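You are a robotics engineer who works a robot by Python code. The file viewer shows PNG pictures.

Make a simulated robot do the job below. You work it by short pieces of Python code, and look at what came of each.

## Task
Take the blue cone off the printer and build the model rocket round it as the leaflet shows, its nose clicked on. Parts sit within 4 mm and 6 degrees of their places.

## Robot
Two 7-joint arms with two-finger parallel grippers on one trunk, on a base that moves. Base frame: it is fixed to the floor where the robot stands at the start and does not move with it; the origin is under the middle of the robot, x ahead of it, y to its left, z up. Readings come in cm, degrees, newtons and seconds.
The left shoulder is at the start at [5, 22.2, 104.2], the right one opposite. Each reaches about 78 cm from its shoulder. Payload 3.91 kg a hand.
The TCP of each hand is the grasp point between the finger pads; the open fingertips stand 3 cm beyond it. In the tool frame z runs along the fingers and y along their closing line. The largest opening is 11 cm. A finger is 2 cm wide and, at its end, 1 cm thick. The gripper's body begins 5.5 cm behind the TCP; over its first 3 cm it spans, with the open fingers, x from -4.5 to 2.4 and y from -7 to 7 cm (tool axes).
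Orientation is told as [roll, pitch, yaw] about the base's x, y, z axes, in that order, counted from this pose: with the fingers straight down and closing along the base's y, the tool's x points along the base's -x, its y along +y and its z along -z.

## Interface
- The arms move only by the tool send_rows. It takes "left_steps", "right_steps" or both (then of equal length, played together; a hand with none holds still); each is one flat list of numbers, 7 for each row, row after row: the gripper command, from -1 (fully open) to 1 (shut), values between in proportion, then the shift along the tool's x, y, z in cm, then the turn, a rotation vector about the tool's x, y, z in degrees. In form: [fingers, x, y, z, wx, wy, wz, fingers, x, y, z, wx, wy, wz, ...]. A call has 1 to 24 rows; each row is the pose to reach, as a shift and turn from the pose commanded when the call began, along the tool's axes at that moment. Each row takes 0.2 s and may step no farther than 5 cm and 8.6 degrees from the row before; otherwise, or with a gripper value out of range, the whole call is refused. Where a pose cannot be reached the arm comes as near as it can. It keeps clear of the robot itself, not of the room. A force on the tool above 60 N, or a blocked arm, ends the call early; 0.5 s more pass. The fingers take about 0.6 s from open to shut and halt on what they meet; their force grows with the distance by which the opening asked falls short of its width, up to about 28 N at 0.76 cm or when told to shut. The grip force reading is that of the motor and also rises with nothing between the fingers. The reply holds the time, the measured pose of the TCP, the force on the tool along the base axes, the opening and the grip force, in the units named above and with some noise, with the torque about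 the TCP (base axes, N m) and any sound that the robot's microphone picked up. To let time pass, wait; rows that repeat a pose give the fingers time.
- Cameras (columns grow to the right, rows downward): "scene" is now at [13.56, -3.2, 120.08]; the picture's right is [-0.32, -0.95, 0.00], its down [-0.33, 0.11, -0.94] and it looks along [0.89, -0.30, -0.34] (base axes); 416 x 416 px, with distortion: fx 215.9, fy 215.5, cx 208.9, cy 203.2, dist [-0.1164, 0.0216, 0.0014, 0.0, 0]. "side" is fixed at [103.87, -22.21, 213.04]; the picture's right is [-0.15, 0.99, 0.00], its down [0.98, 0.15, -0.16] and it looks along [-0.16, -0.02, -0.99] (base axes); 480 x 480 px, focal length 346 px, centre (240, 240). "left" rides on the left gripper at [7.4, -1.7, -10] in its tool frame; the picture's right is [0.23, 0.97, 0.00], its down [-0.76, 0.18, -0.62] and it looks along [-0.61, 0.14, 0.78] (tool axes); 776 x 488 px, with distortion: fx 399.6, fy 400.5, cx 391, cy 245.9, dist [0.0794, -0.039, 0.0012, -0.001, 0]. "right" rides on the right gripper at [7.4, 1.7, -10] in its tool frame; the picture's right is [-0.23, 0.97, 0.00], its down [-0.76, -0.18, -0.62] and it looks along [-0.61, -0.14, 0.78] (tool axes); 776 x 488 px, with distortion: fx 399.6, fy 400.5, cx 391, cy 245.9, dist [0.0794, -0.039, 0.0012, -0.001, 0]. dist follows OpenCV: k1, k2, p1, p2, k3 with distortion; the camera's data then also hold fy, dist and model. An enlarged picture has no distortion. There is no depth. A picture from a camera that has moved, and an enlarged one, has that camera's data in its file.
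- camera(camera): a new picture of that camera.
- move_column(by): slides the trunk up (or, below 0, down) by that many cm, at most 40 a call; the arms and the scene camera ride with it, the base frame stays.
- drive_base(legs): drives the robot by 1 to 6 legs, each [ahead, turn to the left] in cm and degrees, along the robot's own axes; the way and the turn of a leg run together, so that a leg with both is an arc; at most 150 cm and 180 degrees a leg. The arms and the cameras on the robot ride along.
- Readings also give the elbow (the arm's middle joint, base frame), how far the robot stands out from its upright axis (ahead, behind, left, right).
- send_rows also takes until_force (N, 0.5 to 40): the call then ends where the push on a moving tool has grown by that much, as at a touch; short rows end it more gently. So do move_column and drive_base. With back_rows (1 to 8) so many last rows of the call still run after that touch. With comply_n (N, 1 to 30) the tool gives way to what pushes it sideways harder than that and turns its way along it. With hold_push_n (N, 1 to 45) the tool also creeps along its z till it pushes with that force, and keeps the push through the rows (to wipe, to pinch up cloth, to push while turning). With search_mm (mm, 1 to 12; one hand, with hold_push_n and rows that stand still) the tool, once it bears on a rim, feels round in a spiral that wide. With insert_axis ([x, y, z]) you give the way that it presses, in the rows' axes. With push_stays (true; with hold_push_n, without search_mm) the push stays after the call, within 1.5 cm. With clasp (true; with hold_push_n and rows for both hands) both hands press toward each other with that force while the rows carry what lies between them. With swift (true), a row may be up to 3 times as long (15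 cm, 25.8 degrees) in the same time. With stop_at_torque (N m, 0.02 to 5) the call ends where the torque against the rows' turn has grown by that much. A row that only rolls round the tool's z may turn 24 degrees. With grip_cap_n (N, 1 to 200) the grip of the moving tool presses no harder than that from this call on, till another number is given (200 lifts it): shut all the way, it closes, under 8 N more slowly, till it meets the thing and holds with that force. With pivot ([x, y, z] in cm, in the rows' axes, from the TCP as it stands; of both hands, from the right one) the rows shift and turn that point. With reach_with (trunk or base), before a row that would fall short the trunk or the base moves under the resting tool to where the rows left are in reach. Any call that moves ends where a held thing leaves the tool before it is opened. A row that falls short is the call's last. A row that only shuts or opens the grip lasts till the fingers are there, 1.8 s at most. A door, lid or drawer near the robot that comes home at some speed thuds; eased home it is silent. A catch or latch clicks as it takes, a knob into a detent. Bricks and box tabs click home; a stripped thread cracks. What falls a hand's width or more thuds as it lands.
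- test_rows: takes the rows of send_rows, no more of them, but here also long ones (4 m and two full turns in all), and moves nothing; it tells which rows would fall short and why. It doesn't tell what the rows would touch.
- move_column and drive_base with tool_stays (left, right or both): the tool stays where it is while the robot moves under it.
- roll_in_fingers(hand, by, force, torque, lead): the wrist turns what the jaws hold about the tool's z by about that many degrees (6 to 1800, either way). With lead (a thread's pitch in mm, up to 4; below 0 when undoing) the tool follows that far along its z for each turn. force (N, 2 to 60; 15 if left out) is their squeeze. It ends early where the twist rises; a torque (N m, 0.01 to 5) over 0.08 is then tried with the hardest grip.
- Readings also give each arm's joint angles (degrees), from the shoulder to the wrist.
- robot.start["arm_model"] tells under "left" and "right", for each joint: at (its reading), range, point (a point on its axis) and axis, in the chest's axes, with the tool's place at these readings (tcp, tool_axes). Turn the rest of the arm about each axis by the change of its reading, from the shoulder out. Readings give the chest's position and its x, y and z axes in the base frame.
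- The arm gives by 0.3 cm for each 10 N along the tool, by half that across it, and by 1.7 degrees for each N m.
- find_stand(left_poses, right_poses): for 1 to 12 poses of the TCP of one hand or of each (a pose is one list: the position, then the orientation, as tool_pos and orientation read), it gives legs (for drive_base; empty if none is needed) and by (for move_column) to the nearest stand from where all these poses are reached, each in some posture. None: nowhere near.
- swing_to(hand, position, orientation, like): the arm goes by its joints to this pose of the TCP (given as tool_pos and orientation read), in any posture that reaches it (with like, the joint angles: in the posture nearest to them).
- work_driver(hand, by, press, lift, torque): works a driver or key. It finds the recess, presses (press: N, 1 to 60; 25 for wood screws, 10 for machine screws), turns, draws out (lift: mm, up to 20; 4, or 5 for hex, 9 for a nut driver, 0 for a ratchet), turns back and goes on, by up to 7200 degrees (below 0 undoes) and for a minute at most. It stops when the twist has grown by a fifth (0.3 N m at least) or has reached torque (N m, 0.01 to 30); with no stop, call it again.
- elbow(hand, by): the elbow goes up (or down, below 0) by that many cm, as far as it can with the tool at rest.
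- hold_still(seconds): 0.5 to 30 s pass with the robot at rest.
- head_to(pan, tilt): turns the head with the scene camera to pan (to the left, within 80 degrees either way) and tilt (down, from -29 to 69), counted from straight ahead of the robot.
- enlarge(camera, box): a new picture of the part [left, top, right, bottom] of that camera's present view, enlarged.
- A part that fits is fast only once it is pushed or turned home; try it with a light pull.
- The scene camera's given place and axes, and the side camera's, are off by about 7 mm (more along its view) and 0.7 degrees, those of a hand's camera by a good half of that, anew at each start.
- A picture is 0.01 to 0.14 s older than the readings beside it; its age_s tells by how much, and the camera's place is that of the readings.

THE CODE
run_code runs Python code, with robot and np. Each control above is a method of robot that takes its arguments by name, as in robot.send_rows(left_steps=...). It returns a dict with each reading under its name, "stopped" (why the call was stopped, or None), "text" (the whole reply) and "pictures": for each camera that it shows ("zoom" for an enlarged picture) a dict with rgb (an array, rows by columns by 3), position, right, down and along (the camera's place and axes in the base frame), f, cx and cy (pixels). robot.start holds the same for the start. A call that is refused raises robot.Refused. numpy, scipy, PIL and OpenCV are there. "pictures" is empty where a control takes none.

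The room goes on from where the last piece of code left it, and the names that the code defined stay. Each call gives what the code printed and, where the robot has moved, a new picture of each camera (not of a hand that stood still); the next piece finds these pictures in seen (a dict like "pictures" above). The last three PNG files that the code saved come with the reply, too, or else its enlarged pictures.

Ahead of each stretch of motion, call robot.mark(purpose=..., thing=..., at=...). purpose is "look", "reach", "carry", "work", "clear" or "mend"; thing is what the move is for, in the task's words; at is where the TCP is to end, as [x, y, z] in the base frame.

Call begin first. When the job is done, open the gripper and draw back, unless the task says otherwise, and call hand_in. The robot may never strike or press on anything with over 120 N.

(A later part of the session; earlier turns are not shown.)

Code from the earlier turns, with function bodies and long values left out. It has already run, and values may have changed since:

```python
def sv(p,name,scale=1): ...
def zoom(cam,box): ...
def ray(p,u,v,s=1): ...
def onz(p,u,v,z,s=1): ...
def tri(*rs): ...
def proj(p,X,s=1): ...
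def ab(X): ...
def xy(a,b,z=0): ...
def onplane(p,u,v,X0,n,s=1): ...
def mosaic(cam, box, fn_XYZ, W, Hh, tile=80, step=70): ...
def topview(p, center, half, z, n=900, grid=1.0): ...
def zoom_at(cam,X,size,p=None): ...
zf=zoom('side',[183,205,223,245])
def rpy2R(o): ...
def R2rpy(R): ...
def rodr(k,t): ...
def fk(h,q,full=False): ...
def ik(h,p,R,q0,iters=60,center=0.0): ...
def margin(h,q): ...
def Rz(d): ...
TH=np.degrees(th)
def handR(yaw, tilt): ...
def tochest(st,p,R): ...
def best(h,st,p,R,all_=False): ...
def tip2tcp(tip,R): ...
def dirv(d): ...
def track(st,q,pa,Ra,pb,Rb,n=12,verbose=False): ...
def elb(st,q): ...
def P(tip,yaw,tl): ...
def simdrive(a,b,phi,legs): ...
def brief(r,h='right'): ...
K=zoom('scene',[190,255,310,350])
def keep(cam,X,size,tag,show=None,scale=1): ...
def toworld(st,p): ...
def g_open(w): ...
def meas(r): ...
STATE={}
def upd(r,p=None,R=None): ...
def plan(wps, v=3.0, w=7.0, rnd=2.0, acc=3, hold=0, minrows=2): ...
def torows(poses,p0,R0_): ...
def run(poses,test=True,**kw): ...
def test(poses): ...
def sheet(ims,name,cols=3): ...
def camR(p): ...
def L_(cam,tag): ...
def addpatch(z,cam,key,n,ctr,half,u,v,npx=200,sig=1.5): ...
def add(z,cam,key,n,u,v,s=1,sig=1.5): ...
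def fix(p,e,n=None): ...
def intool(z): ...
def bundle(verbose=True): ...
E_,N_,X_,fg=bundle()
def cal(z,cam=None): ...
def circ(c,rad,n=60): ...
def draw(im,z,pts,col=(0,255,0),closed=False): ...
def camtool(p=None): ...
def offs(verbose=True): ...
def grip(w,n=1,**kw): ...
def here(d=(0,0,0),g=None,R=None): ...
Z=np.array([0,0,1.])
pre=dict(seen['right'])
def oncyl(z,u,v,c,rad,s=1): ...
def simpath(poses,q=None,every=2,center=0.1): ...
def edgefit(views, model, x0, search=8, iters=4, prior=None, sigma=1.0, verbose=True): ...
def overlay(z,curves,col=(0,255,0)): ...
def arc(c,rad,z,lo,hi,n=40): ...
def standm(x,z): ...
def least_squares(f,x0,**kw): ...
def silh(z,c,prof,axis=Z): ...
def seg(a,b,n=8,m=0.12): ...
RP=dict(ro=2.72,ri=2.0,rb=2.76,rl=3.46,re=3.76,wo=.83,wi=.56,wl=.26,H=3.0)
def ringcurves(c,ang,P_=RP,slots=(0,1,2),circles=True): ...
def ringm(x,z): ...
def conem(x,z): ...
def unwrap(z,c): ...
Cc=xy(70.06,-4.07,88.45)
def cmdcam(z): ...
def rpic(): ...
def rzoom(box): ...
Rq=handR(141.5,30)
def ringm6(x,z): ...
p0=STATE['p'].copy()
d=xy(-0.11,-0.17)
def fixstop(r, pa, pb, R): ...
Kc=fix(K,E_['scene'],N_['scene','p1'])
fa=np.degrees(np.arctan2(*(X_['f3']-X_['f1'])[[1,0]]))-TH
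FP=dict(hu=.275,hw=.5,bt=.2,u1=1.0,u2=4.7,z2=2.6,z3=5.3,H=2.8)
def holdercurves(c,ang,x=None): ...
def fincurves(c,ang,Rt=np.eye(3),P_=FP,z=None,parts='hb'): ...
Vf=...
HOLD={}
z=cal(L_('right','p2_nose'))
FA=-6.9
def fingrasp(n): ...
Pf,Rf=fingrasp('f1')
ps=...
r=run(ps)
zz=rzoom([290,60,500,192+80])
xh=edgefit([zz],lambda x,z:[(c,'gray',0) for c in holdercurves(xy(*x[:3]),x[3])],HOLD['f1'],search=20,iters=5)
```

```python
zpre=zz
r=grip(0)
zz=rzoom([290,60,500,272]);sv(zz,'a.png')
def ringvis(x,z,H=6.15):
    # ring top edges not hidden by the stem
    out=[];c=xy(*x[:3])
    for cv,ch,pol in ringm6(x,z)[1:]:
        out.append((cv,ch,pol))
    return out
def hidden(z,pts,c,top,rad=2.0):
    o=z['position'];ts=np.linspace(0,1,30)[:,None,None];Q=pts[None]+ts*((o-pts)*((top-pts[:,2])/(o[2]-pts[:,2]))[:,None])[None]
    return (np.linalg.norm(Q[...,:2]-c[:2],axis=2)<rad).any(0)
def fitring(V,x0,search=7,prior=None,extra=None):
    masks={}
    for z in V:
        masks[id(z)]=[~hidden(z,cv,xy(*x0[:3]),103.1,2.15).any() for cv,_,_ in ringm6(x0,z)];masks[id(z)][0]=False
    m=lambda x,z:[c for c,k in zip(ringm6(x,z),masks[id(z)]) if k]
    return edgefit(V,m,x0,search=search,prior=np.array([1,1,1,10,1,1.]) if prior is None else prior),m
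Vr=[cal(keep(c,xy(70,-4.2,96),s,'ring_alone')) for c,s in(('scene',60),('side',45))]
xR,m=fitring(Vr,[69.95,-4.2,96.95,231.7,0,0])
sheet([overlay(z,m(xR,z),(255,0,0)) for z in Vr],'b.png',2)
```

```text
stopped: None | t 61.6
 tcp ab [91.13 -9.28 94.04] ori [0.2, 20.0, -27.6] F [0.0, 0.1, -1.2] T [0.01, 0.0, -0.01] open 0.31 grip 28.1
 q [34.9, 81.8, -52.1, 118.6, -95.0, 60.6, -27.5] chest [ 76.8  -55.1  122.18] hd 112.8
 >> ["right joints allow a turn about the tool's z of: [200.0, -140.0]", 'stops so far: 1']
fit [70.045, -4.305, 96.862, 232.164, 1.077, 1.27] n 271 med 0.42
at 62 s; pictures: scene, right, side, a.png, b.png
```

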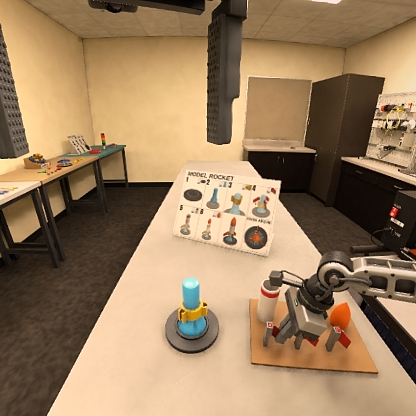

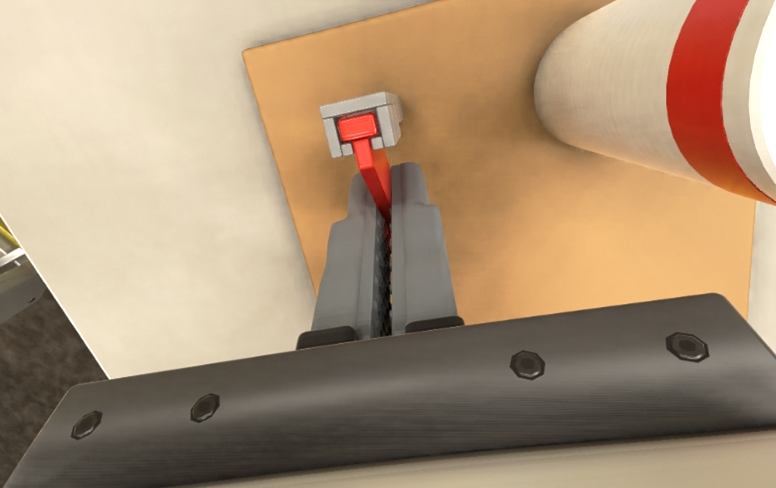

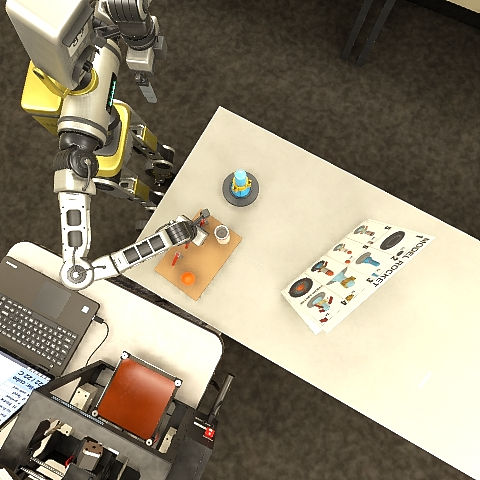

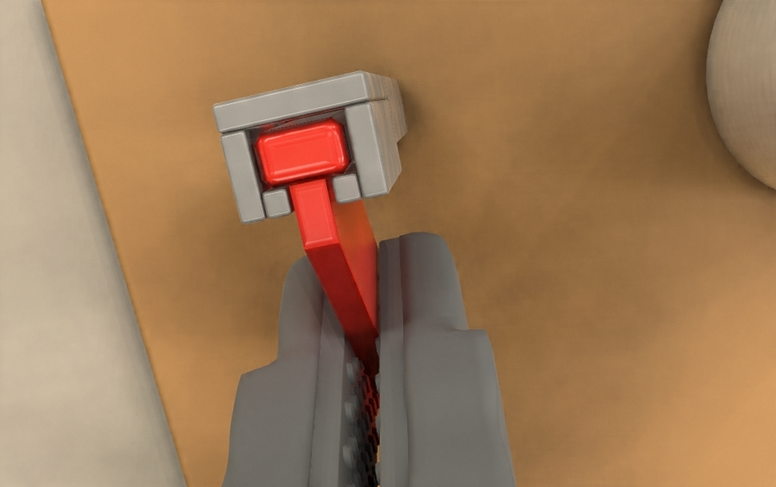

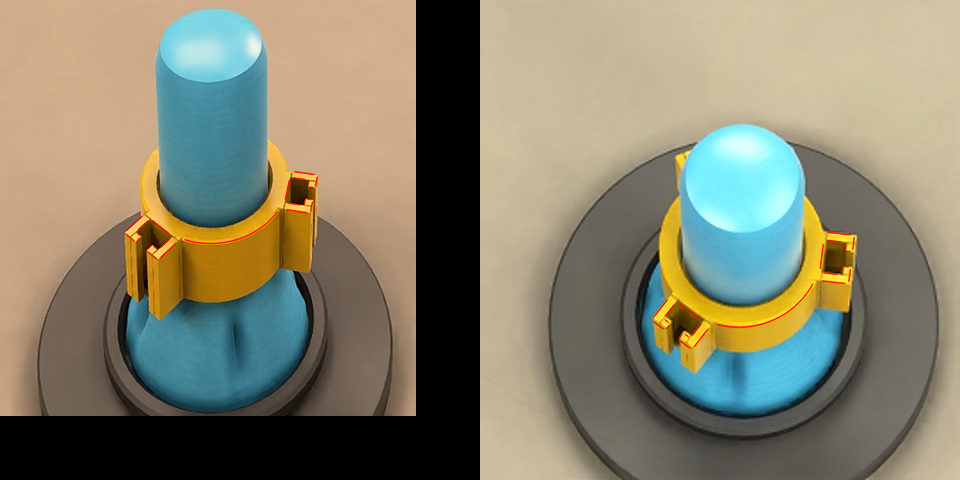

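```python
def frame(ang,sag=0):
    u=dirv(ang);w=dirv(ang+90);return rodr(w,np.radians(sag))@np.stack([u,w,Z],1)
def inhand(xh,sag=2.6):
    c=xy(*xh[:3])+0.06*dirv(FA);return STATE['R'].T@(c-STATE['p']),STATE['R'].T@frame(FA,sag)
xh1=xh.copy();xh1[2]=95.25
ft,fR=inhand(xh1);print(ft)
def slotpose(xR,k,h):
    ang=xR[3]+120*k;c=xy(*xR[:3])+3.06*dirv(ang)+h*Z;R=frame(ang)@fR.T;return c-R@ft,R
Ph,Rh=slotpose(xR,1,3.0+0.7)
robot.mark(purpose='carry',thing='first fin',at=(Ph-3.7*Z).round(1).tolist())
p0=STATE['p'].copy()
r=run(plan([here(3.4*Z)],v=0.5,acc=1),until_force=6)
if not r['stopped']:
    ps=plan([here(5*Z),(Ph+3.0*Z+4*dirv(352),Rh,0),(Ph+1.5*Z+0.3*dirv(352),Rh,0),(Ph,Rh,0)],v=2.5,rnd=1.5,acc=3)
    simpath(ps);print([ab(p[0]+p[1]@ft).round(1).tolist() for p in ps])
    r=run(ps);o=offs()
    zz=rzoom([290,60,450,160]);sv(zz,'a.png')
    sv(keep('scene',xy(73.5,-4.7,98),60,'f1_hover'),'b.png',2)
```

```text
[3.68 0.01 0.05]
stopped: None | t 63.4
 tcp ab [91.15 -9.28 97.57] ori [0.1, 20.0, -27.7] F [-0.1, 0.3, 0.6] T [-0.01, -0.01, -0.01] open 0.31 grip 27.8
 q [38.0, 83.7, -49.0, 120.6, -91.0, 65.3, -26.8] chest [ 76.8  -55.1  122.18] hd 112.8
 >> ["right joints allow a turn about the tool's z of: [190.0, -140.0]", 'stops so far: 1']
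 cmd-meas [ 0.08 -0.   -0.13] [-0.08  0.04  0.21]
sim min margin 22 at 2 / 11 end [  64.66   52.    -66.09  105.82 -100.94   80.17   -9.72] elbow [108.92 -16.44 114.45]
[[87.8, -8.8, 99.4], [87.8, -8.8, 101.0], [87.4, -8.7, 103.2], [85.3, -8.0, 103.6], [83.1, -7.3, 103.6], [80.9, -6.6, 103.6], [78.7, -5.8, 103.6], [76.4, -5.2, 103.3], [74.3, -4.9, 102.4], [73.2, -4.7, 101.3], [73.1, -4.7, 100.6]]
stopped: None | t 66.0
 tcp ab [76.61 -5.24 99.54] ori [0.0, 17.7, -28.6] F [0.0, 0.2, 0.1] T [0.03, -0.02, 0.02] open 0.31 grip 28.2
 q [55.7, 49.1, -54.1, 106.2, -105.6, 86.3, -10.9] chest [ 76.8  -55.1  122.21] hd 112.8
 >> ["right joints allow a turn about the tool's z of: [200.0, -160.0]", 'stops so far: 1']
 cmd-meas [-0.02  0.04 -0.03] [-0.14 -0.26  0.14]
 cam-cmd ab [ 0.06 -0.04  0.01] rot [ 0.19  0.29 -0.23]
at 66 s; pictures: scene, right, side, a.png, b.png
```

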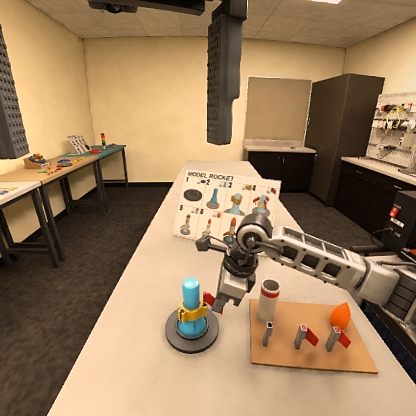

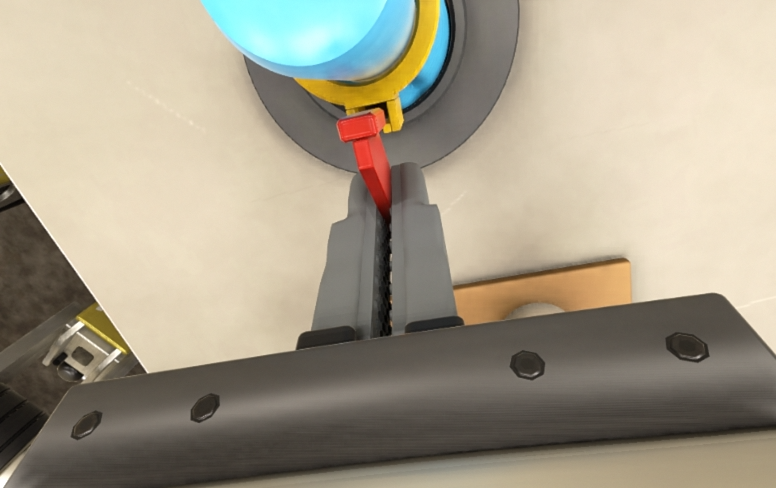

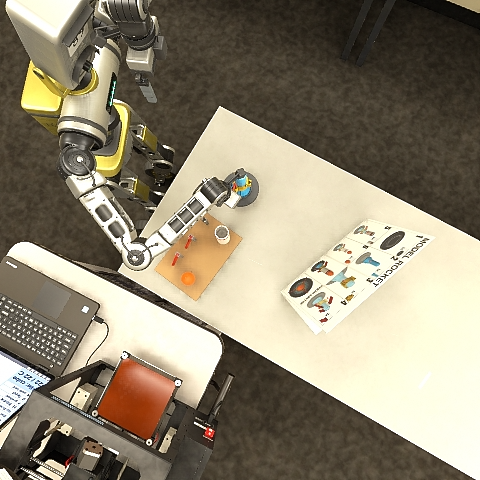

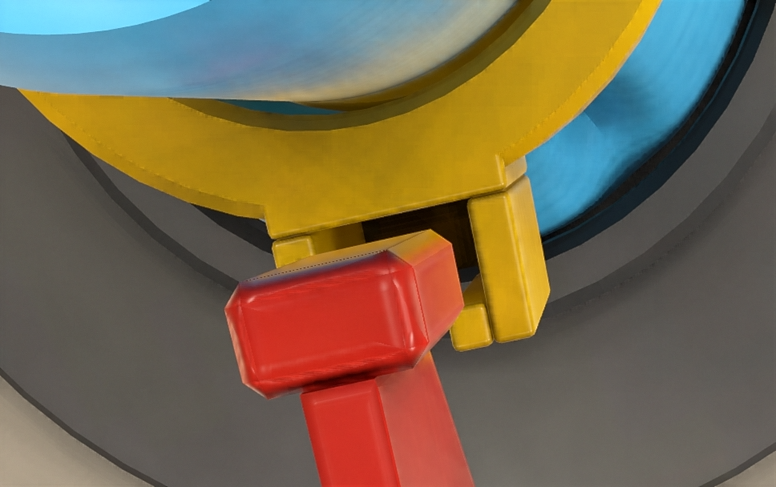

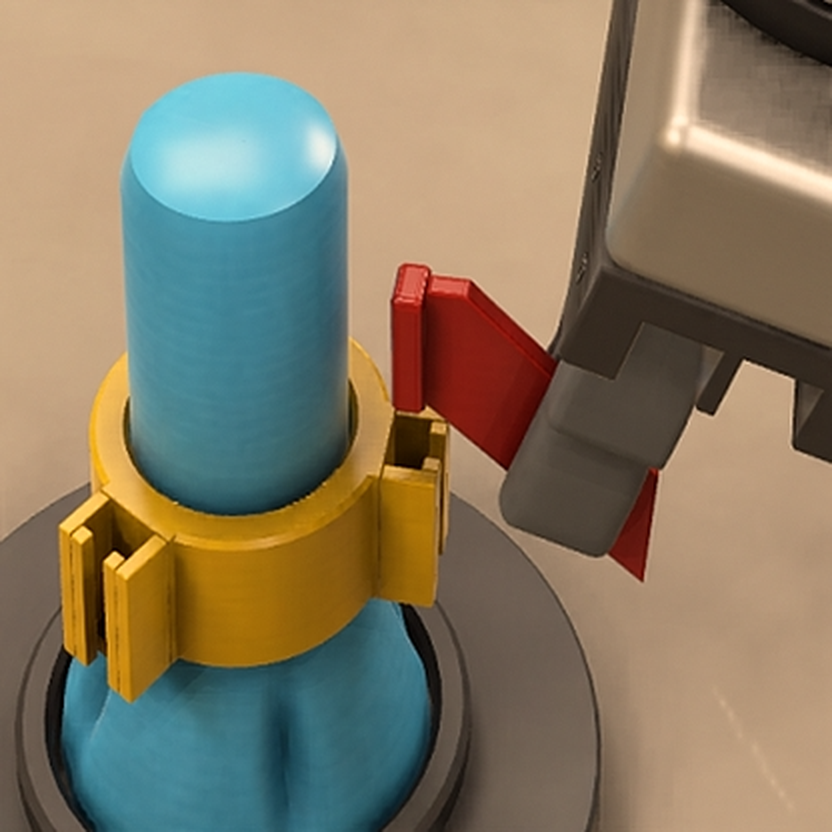

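```python
def slotframe(xR,k): ang=xR[3]+120*k;return xy(*xR[:3])+3.05*dirv(ang),dirv(ang),dirv(ang+90)
c,u,w=slotframe(xR,1)
def uw(z,uv,h): X=onz(z,*uv,h)-c;return np.array([X@u,X@w]).round(3)
print('cam',(zz['position']-c)@np.stack([u,w,Z],1))
for n,uv in dict(backR=(467,200),lipR_wall=(483,305),outR=(535,336),lipR_out=(455,351),backLo=(272,237),backRo=(505,190),backL=(312,234)).items(): print(n,uw(zz,uv,xR[2]))
top=(STATE['p']+STATE['R']@ft)[2]
print(top,[uw(zz,uv,top-0.1).tolist() for uv in [(238,287),(225,312),(243,382),(268,398),(413,368),(428,343),(412,266),(388,249)]])
for Hh in (2.6,2.8,3.0): print(Hh,[uw(zz,uv,top-Hh).tolist() for uv in [(432,229),(451,243),(463,305)]])
zs_=cal(L_('scene','f1_hover'))
print([((onplane(zs_,*uv,c-0.5*w,w,2)-c)@np.stack([u,Z],1)).round(2).tolist() for uv in [(391,303),(424,303),(394,409),(423,410),(382,478),(437,472)]])
```

```text
cam [-0.73  1.71 14.17]
backR [-0.36  0.52]
lipR_wall [0.34 0.48]
outR [0.62 0.79]
lipR_out [0.6  0.22]
backLo [-0.41 -0.86]
backRo [-0.37  0.79]
backL [-0.37 -0.59]
100.56196532709497 [[-0.284, -0.449], [-0.176, -0.55], [0.191, -0.548], [0.299, -0.437], [0.304, 0.361], [0.195, 0.468], [-0.199, 0.471], [-0.307, 0.368]]
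2.6 [[-0.266, 0.354], [-0.159, 0.455], [0.229, 0.449]]
2.8 [[-0.259, 0.334], [-0.15, 0.436], [0.243, 0.429]]
3.0 [[-0.252, 0.313], [-0.141, 0.416], [0.258, 0.41]]
[[-0.22, 3.65], [0.35, 3.75], [-0.16, 1.23], [0.35, 1.29], [-0.37, -0.45], [0.62, -0.13]]
at 66 s; pictures: none, as the robot has not moved
```

```python
def insert(d,dyaw,depth,pivot,force=3,v=0.35):
    p0=STATE['p'].copy();R1=Rz(dyaw)@STATE['R'];p1=pivot+Rz(dyaw)@(p0-pivot)+d
    ps=plan([(p1-0.35*Z,R1,STATE['g']),(p1-depth*Z,R1,STATE['g'])],v=v,acc=1,rnd=0.05)
    r=run(ps,until_force=force);fixstop(r,p1,p1-depth*Z,R1);print('sunk',p0[2]-STATE['p'][2]);return r
r=insert(-0.04*u+0.015*w,-1.0,4.1,c)
zz=rzoom([290,60,450,160]);sv(zz,'a.png')
sv(keep('scene',xy(73.5,-4.7,96),60,'f1_set'),'b.png',1.5)
```

```text
stopped: stopped in row 12 (right hand): the force on the tool changed by as much as was asked; the commanded pose now lies on the row's line, as far along as the tool got | t 69.2
 tcp ab [76.55 -5.18 95.74] ori [0.1, 17.5, -29.4] F [0.8, 0.3, 1.4] T [0.02, 0.01, 0.0] open 0.31 grip 27.8
 q [52.0, 48.7, -56.1, 104.6, -109.2, 81.8, -11.5] chest [ 76.8  -55.11 122.21] hd 112.8
 >> ["right joints allow a turn about the tool's z of: [200.0, -160.0]", 'stops so far: 1', "stopped in row 12 (right hand): the force on the tool changed by as much as was asked; the commanded pose now lies on the row's line, as far along as the tool got"]
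 cmd-meas [0. 0. 0.] [0. 0. 0.]
sunk 3.793596168371508
at 69 s; pictures: scene, right, side, a.png, b.png
```

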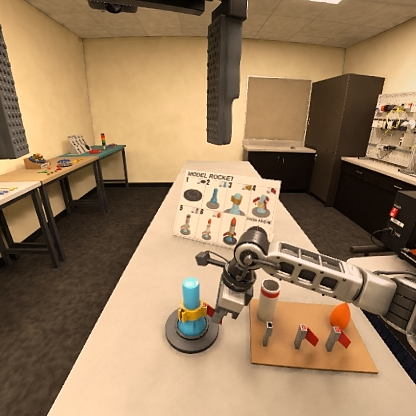

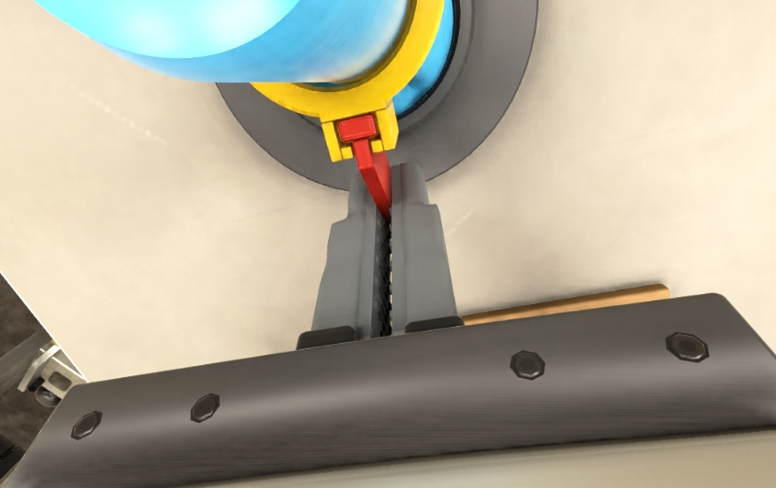

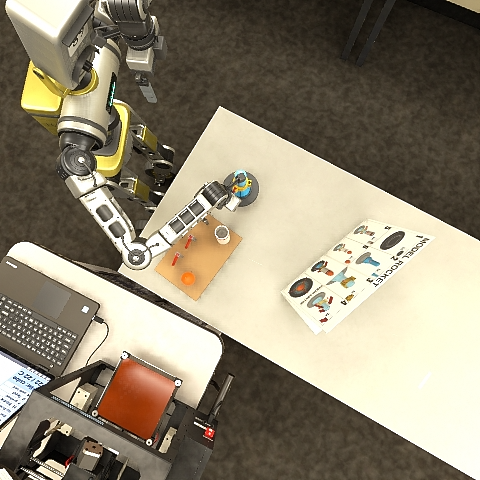

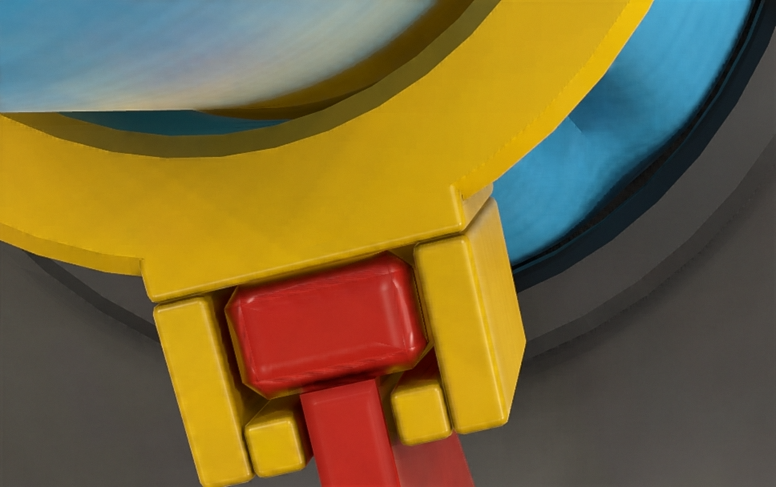

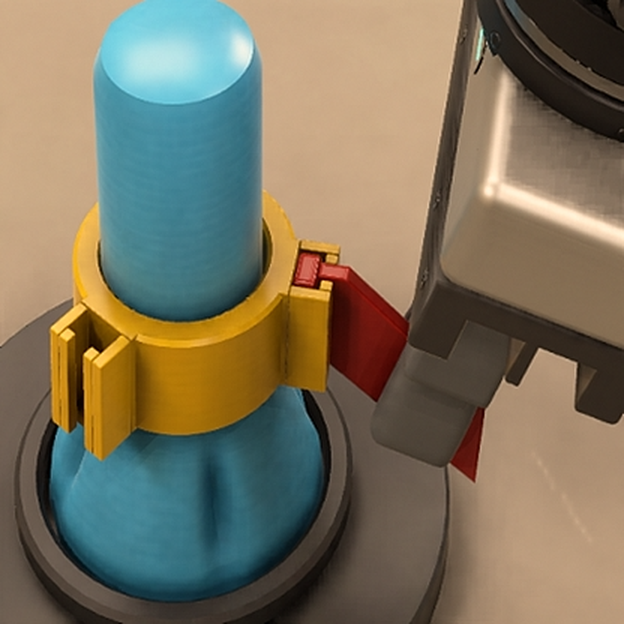

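```python
robot.mark(purpose='clear',thing='first fin',at=(STATE['p']-5*STATE['R'][:,2]).round(1).tolist())
r=grip(2.4)
Pf,Rf=fingrasp('f2')
robot.mark(purpose='reach',thing='second fin',at=Pf.round(1).tolist())
ps=plan([here(-6*STATE['R'][:,2]),(xy(88,-9.5,104),Rf,2.4),(Pf+8*Z,Rf,2.4),(Pf,Rf,2.4)],v=3.0,rnd=2.5,acc=4)
simpath(ps);print([ab(p[0]+3*p[1][:,2]).round(1).tolist() for p in ps])
r=run(ps);o=offs()
zz=rzoom([290,60,500,272]);xh=edgefit([zz],lambda x,z:[(c,'gray',0) for c in holdercurves(xy(*x[:3]),x[3])],HOLD['f2'],search=20,iters=5)
print('holder in tool',STATE['R'].T@(xy(*xh[:3])-STATE['p']))
sv(overlay(zz,holdercurves(xy(*xh[:3]),xh[3])),'a.png')
```

```text
stopped: None | t 69.7
 tcp ab [76.55 -5.18 95.73] ori [0.1, 17.5, -29.4] F [0.1, -0.5, 0.1] T [0.01, -0.01, 0.02] open 2.39 grip 0.0
 q [52.0, 48.7, -56.1, 104.6, -109.2, 81.8, -11.5] chest [ 76.8  -55.1  122.21] hd 112.8
 >> ["right joints allow a turn about the tool's z of: [200.0, -160.0]", 'stops so far: 1']
sim min margin 21 at 7 / 15 end [ 44.99  95.67 -68.97 117.06 -82.51  51.67 -44.33] elbow [122.96 -30.57 123.44]
[[75.8, -5.1, 93.5], [76.3, -5.2, 94.9], [77.0, -5.3, 96.9], [78.8, -6.0, 98.9], [81.4, -7.0, 99.7], [83.9, -8.1, 100.3], [86.5, -9.1, 100.9], [89.3, -9.5, 100.8], [92.1, -9.7, 100.3], [94.9, -9.9, 99.8], [97.3, -10.0, 98.4], [97.7, -10.1, 95.6], [97.7, -10.1, 93.4], [97.7, -10.1, 92.0], [97.7, -10.1, 91.3]]
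stopped: None | t 73.2
 tcp ab [ 98.7  -10.27  94.19] ori [0.0, 20.1, -27.8] F [0.7, 0.6, -0.7] T [0.0, 0.03, 0.0] open 2.39 grip 0.1
 q [32.4, 96.8, -57.5, 117.7, -81.6, 49.8, -43.9] chest [ 76.8  -55.1  122.21] hd 112.8
 >> ["right joints allow a turn about the tool's z of: [210.0, -120.0]", 'stops so far: 1']
 cmd-meas [ 0.03  0.08 -0.1 ] [-0.05 -0.09  0.28]
 cam-cmd ab [-0.18 -0.12 -0.11] rot [ 0.03 -0.01 -0.24]
fit [95.22, -9.647, 95.231, -6.769] n 51 med 0.39
holder in tool [3.7  0.12 0.13]
at 73 s; pictures: scene, right, side, a.png
```

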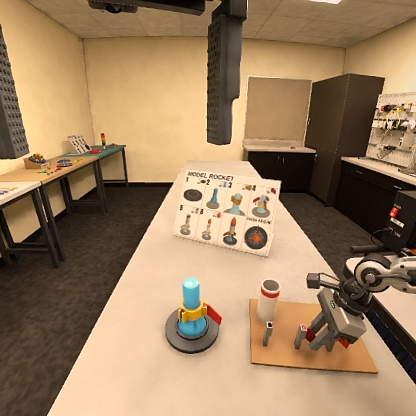

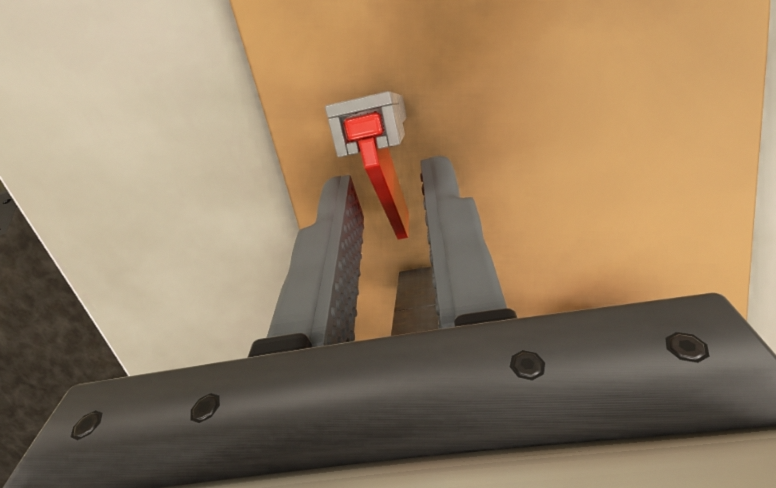

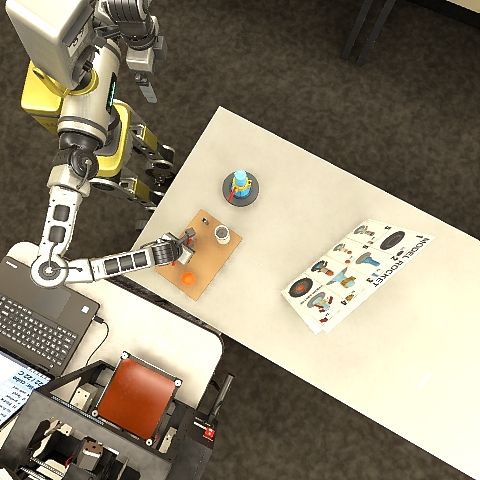

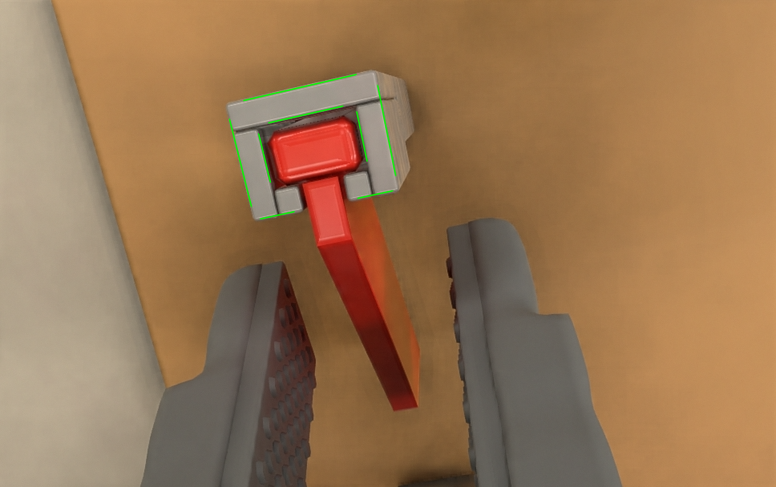

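```python
def gripshift(dy):
    p=STATE['p']+STATE['R'][:,1]*dy
    return run([(p,STATE['R'],1.0),(p,STATE['R'],0),(p,STATE['R'],0),(p,STATE['R'],0)])
r=gripshift(0.11)
xh[:2]=ab(xy(*xh[:3]))[:2];ft,fR=inhand(xh);ft[1]=0.0;print(ft)
Vr=[cal(keep(c,xy(70,-4.2,96),s,'ring_f1')) for c,s in(('scene',60),('side',45))]
xR2,m=fitring(Vr,xR,prior=np.array([1,1,1,10,.3,.3]))
Ph,Rh=slotpose(xR2,0,3.0+0.6)
robot.mark(purpose='carry',thing='second fin',at=(Ph-3.7*Z).round(1).tolist())
def finpose(c,ang): R=frame(ang)@fR.T;return c-R@ft,R,0
c,u,w=slotframe(xR2,0)
r=run(plan([here(3.4*Z)],v=0.5,acc=1),until_force=6)
ps=plan([here(6*Z),finpose(xy(82,-9.0,105),-65),finpose(c+2.0*u+xy(2.5,-1.5,7.3),-118),(Ph+1.8*Z+0.4*u,Rh,0),(Ph,Rh,0)],v=3,w=7.5,rnd=1.5,acc=3)
simpath(ps);test(ps);print([ab(p[0]+p[1]@ft).round(1).tolist() for p in ps])
```

```text
stopped: None | t 74.4
 tcp ab [ 98.67 -10.15  94.15] ori [0.0, 20.0, -27.6] F [-0.1, 0.6, 0.0] T [-0.01, -0.01, -0.01] open 0.33 grip 28.3
 q [32.5, 96.4, -57.3, 117.2, -81.4, 50.2, -44.5] chest [ 76.8  -55.1  122.21] hd 112.8
 >> ["right joints allow a turn about the tool's z of: [210.0, -120.0]", 'stops so far: 1']
 cmd-meas [ 0.07  0.06 -0.06] [ 0.   -0.    0.08]
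[3.65 0.   0.11]
fit [70.105, -4.241, 96.846, 232.185, 1.071, 2.03] n 270 med 0.48
stopped: None | t 76.2
 tcp ab [ 98.73 -10.17  97.53] ori [0.0, 20.0, -27.6] F [0.7, 0.3, 0.9] T [0.0, 0.01, 0.01] open 0.33 grip 27.8
 q [34.7, 99.4, -54.2, 119.3, -77.9, 54.4, -44.2] chest [ 76.8  -55.1  122.21] hd 112.8
 >> ["right joints allow a turn about the tool's z of: [210.0, -120.0]", 'stops so far: 1']
 cmd-meas [ 0.02  0.1  -0.04] [ 0.   -0.    0.08]
sim min margin 9 at 8 / 21 end [  92.71   17.86 -101.96   92.64 -100.11   91.22  136.01] elbow [ 90.89 -12.41 123.13]
21 rows: every row is in reach
[[95.3, -9.7, 99.6], [95.3, -9.7, 101.6], [94.9, -9.6, 104.4], [93.1, -9.5, 104.7], [91.3, -9.3, 104.7], [89.6, -9.2, 104.8], [88.0, -9.1, 104.8], [86.3, -9.0, 104.9], [84.8, -8.9, 104.9], [83.2, -9.0, 105.0], [81.6, -9.0, 105.0], [79.9, -8.9, 104.9], [78.2, -8.9, 104.7], [76.5, -9.0, 104.6], [74.8, -9.1, 104.5], [73.1, -9.2, 104.4], [71.3, -9.4, 104.3], [69.7, -9.5, 104.0], [68.5, -7.8, 102.8], [68.1, -6.8, 101.4], [68.2, -6.7, 100.4]]
at 76 s; pictures: scene, right, side, 230_zoom.png, 232_zoom.png
```

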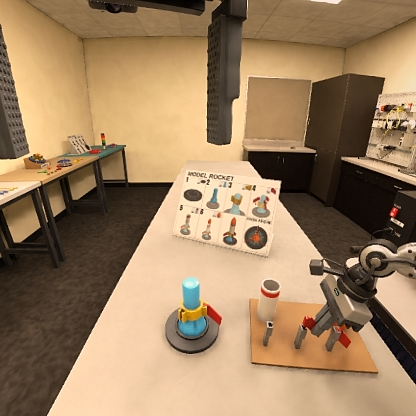

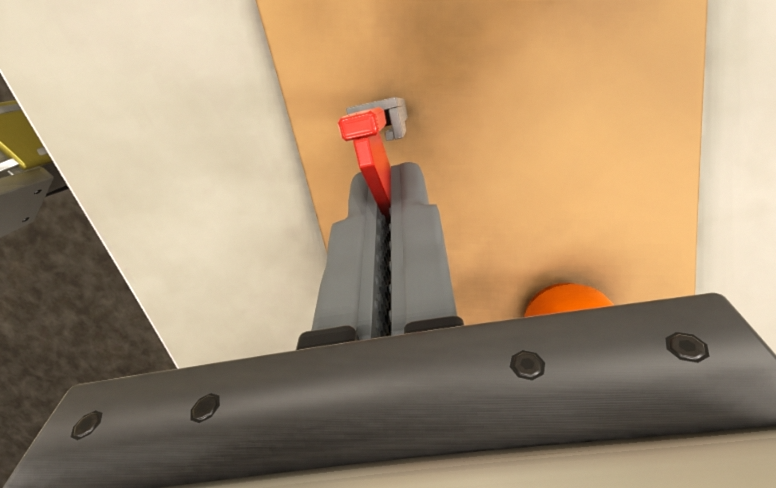

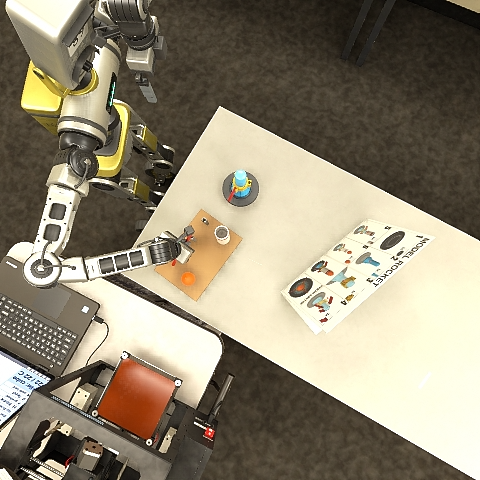

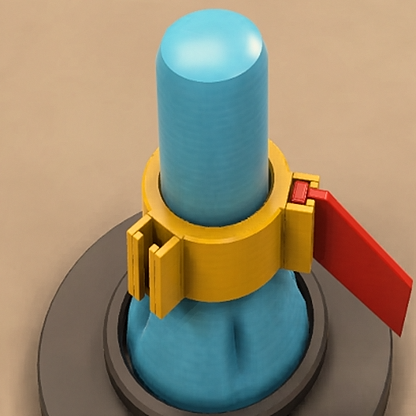

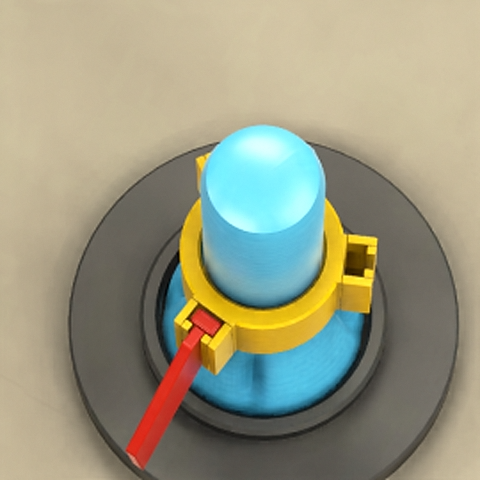

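```python
r=run(ps);o=offs()
zz=rzoom([290,60,450,160]);sv(zz,'a.png')
def slotcurves(c,u,w):
    f=lambda r_,t_:c+u*(r_-3.05)+w*t_;P_=RP
    return [np.array([f(P_['rb'],-P_['wi']),f(P_['rb'],P_['wi']),f(P_['rl'],P_['wi']),f(P_['rl'],P_['wl']),f(P_['re'],P_['wl']),f(P_['re'],P_['wo']),f(P_['rb'],P_['wo']),f(P_['rb'],-P_['wo'])])]
```

```text
stopped: None | t 80.9
 tcp ab [65.9  -9.52 99.4 ] ori [0.0, 17.3, -148.4] F [0.8, 0.2, -0.2] T [0.01, -0.02, -0.02] open 0.33 grip 28.1
 q [81.8, 18.6, -87.7, 92.5, -110.4, 102.0, 133.0] chest [ 76.87 -55.11 121.89] hd 112.8
 >> ["right joints allow a turn about the tool's z of: [40.0, -300.0]", 'stops so far: 1']
 cmd-meas [0.2  0.02 0.06] [ 0.05 -0.09 -0.04]
 cam-cmd ab [-0.2   0.02 -0.17] rot [0.08 0.05 0.02]
at 81 s; pictures: scene, right, side, a.png
```

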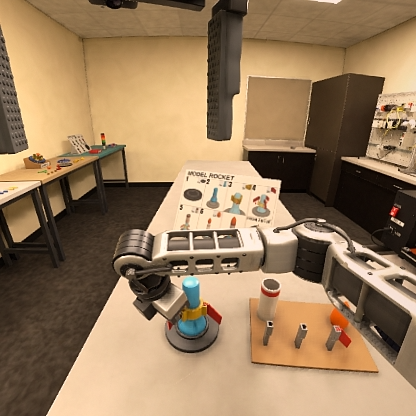

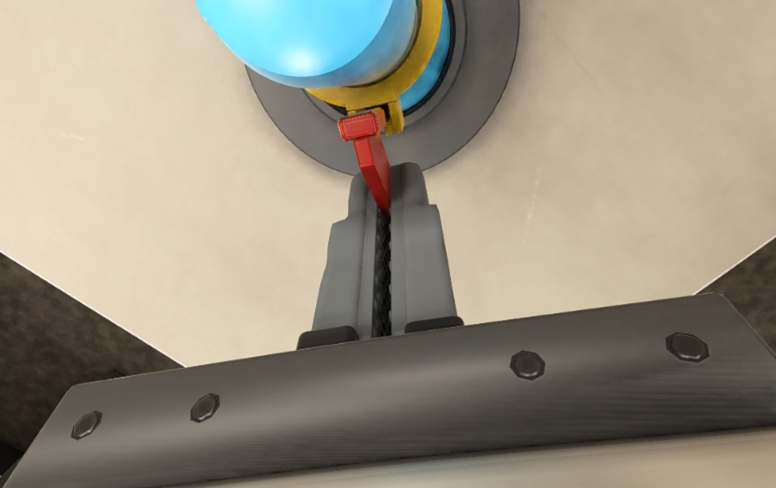

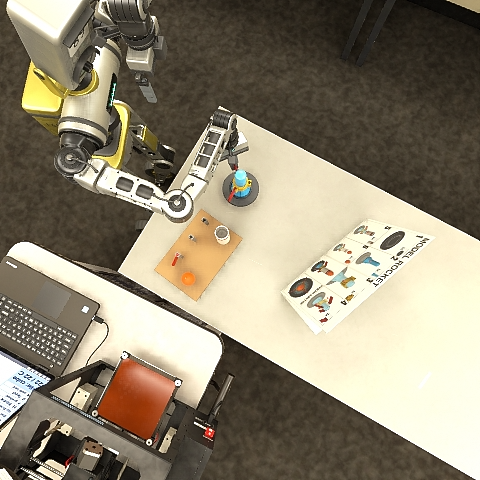

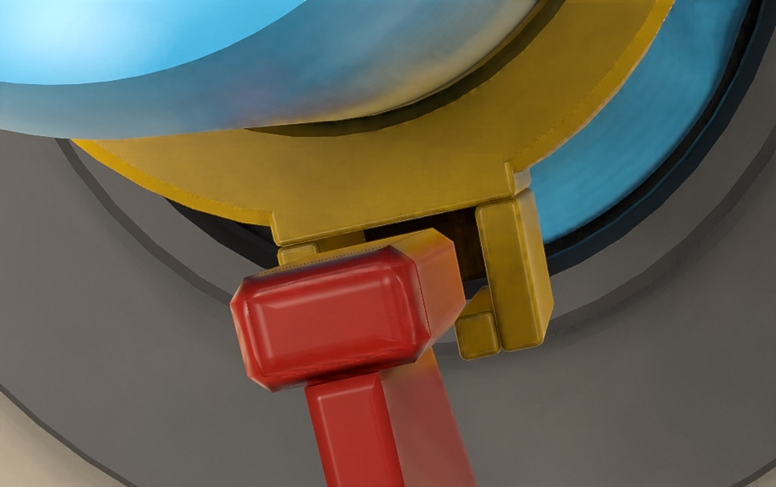

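```python
def measure(slot,topo,bot):
    top=(STATE['p']+STATE['R']@ft)[2]
    S_={n:uw(zz,uv,c[2]) for n,uv in slot.items()};print(S_)
    T_=np.array([uw(zz,uv,top-0.1) for uv in topo]);print('top centre',T_.mean(0),'size',T_.max(0)-T_.min(0),'yaw',np.degrees(np.arctan2(-((T_[7]-T_[0])+(T_[4]-T_[3]))[0],((T_[7]-T_[0])+(T_[4]-T_[3]))[1])))
    B_=np.array([uw(zz,uv,top-2.65) for uv in bot]);print('bottom',B_.tolist())
    hb=np.array([B_[0][0]+0.3,(B_[1][1]+B_[2][1])/2-0.505]);sc_=np.array([(S_['backR'][0]+S_['backL'][0])/2+0.35,(S_['backR'][1]+S_['backL'][1])/2])
    d=S_['backRo']-S_['backLo'];print('slot centre',sc_,'width',S_['backRo'][1]-S_['backLo'][1],'yaw',np.degrees(np.arctan2(-d[0],d[1])),'head bottom',hb,'-> move',sc_-hb)
measure(dict(backR=(475,207),lipR_wall=(491,311),outR=(542,346),backLo=(278,247),backRo=(513,198),backL=(316,240)),[(244,278),(230,304),(247,375),(272,392),(416,361),(431,337),(415,262),(391,245)],[(434,228),(453,241),(466,302)])
```

```text
{'backR': array([-0.32,  0.57]), 'lipR_wall': array([0.37, 0.54]), 'outR': array([0.68, 0.84]), 'backLo': array([-0.35, -0.83]), 'backRo': array([-0.32,  0.84]), 'backL': array([-0.34, -0.56])}
top centre [-0.03 -0.02] size [0.6  1.02] yaw 0.07175422612315265
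bottom [[-0.279, 0.362], [-0.177, 0.465], [0.209, 0.466]]
slot centre [0.02 0.01] width 1.666 yaw -0.8253322912669145 head bottom [ 0.02 -0.04] -> move [-0.    0.05]
at 81 s; pictures: none, as the robot has not moved
```

```python
r=insert(0.04*w,-0.6,4.1,c)
zz=rzoom([290,60,450,160]);sv(zz,'a.png')
```

```text
stopped: stopped in row 12 (right hand): the force on the tool changed by as much as was asked; the commanded pose now lies on the row's line, as far along as the tool got | t 83.8
 tcp ab [65.95 -9.32 96.08] ori [-0.1, 17.4, -148.8] F [0.1, 0.3, 0.7] T [0.02, -0.03, 0.01] open 0.33 grip 27.8
 q [78.5, 18.4, -89.8, 91.1, -113.5, 98.8, 133.5] chest [ 76.86 -55.12 121.88] hd 112.8
 >> ["right joints allow a turn about the tool's z of: [50.0, -310.0]", 'stops so far: 1', "stopped in row 12 (right hand): the force on the tool changed by as much as was asked; the commanded pose now lies on the row's line, as far along as the tool got"]
 cmd-meas [0. 0. 0.] [0. 0. 0.]
sunk 3.4515976345474115
at 84 s; pictures: scene, right, side, a.png
```

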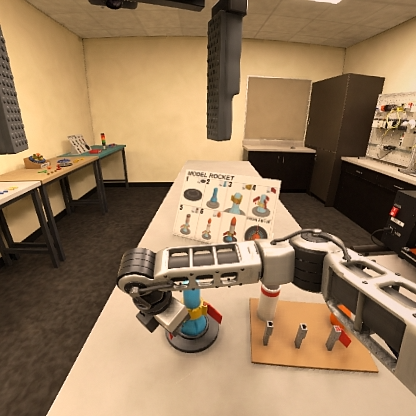

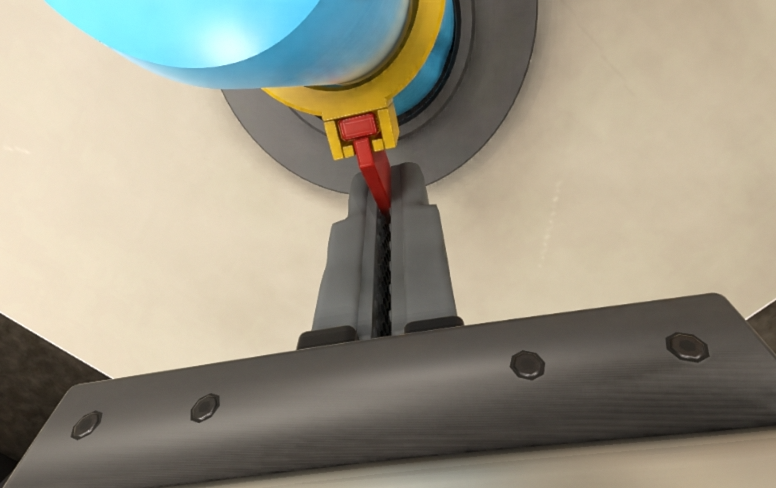

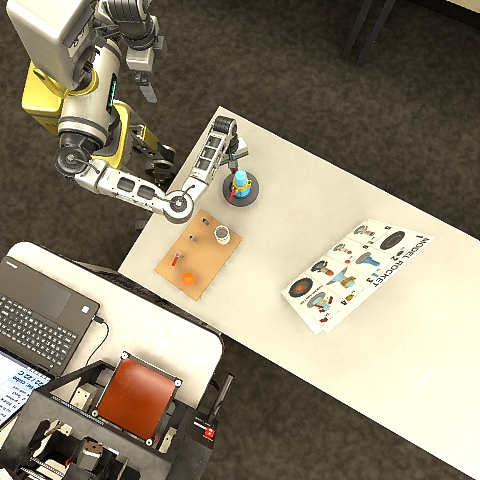

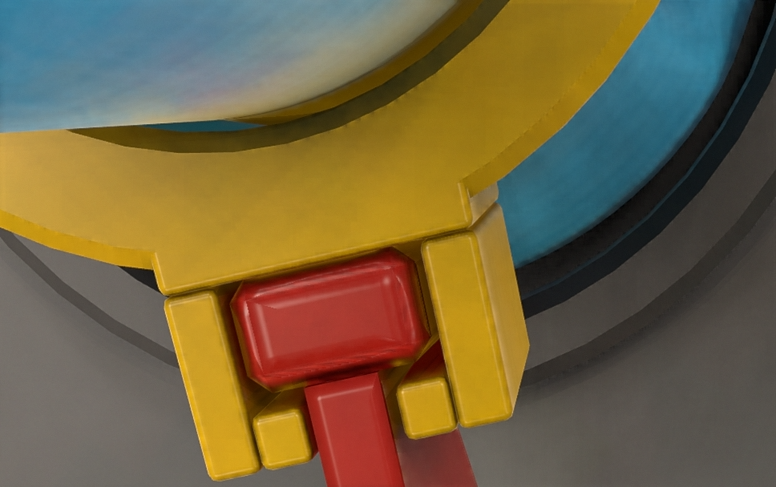

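```python
robot.mark(purpose='clear',thing='second fin',at=(STATE['p']-6*STATE['R'][:,2]).round(1).tolist())
r=grip(2.4)
Pf,Rf=fingrasp('f3');Pf=Pf+0.08*Rf[:,1]
robot.mark(purpose='reach',thing='third fin',at=Pf.round(1).tolist())
def T(tip,yaw,tl,g): R=handR(yaw,tl);return tip2tcp(tip,R),R,g
ps=plan([here(-7*STATE['R'][:,2]),T(xy(73,-11.5,101.5),85,18,2.4),T(xy(88,-9.5,102.5),145,19,2.4),(Pf+8*Z,Rf,2.4),(Pf,Rf,2.4)],v=3.4,w=8,rnd=2.5,acc=3)
simpath(ps);test(ps);print([ab(p[0]+3*p[1][:,2]).round(1).tolist() for p in ps])
r=run(ps);o=offs()
zz=rzoom([290,60,500,272]);xh=edgefit([zz],lambda x,z:[(c,'gray',0) for c in holdercurves(xy(*x[:3]),x[3])],HOLD['f3'],search=20,iters=5)
print('holder in tool',STATE['R'].T@(xy(*xh[:3])-STATE['p']))
sv(overlay(zz,holdercurves(xy(*xh[:3]),xh[3])),'a.png')
```

```text
stopped: None | t 84.4
 tcp ab [66.11 -9.41 95.89] ori [-0.1, 17.4, -148.8] F [-0.5, 0.3, 0.2] T [-0.01, -0.01, 0.0] open 2.37 grip 0.0
 q [78.5, 18.6, -89.8, 91.3, -113.6, 98.8, 133.5] chest [ 76.87 -55.11 121.88] hd 112.8
 >> ["right joints allow a turn about the tool's z of: [50.0, -310.0]", 'stops so far: 1']
sim min margin 12 at 11 / 23 end [ 71.83 104.4  -96.15 111.85 -75.68  55.22 -61.55] elbow [124.46 -35.37 123.68]
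23 rows: every row is in reach
[[66.4, -9.0, 94.2], [66.0, -9.5, 96.3], [65.9, -10.3, 99.5], [67.6, -10.7, 100.3], [69.4, -10.9, 100.7], [71.2, -11.2, 101.1], [73.0, -11.4, 101.4], [74.9, -11.2, 101.6], [76.9, -10.9, 101.8], [78.8, -10.6, 101.9], [80.8, -10.3, 102.0], [82.7, -10.1, 102.2], [84.7, -9.9, 102.3], [86.7, -9.6, 102.4], [89.5, -9.6, 102.2], [92.8, -9.9, 101.6], [96.0, -10.1, 101.0], [99.2, -10.4, 100.4], [102.5, -10.7, 99.8], [105.0, -10.9, 97.9], [105.1, -10.9, 94.6], [105.1, -10.9, 92.4], [105.1, -10.9, 91.3]]
stopped: None | t 89.4
 tcp ab [106.08 -10.97  94.05] ori [-0.2, 20.0, -27.5] F [-0.6, -0.5, -0.1] T [-0.02, 0.01, 0.01] open 2.37 grip 0.2
 q [80.2, 105.3, -101.5, 112.2, -77.0, 58.7, -60.9] chest [ 76.79 -55.15 121.61] hd 112.8
 >> ["right joints allow a turn about the tool's z of: [230.0, -110.0]", 'stops so far: 1']
 cmd-meas [ 0.05 -0.09  0.04] [ 0.17 -0.09 -0.09]
 cam-cmd ab [ 0.05 -0.09 -0.12] rot [-0.19  0.04 -0.02]
fit [102.576, -10.649, 95.254, -7.334] n 52 med 0.31
holder in tool [ 3.79 -0.05  0.14]
at 89 s; pictures: scene, right, side, a.png
```

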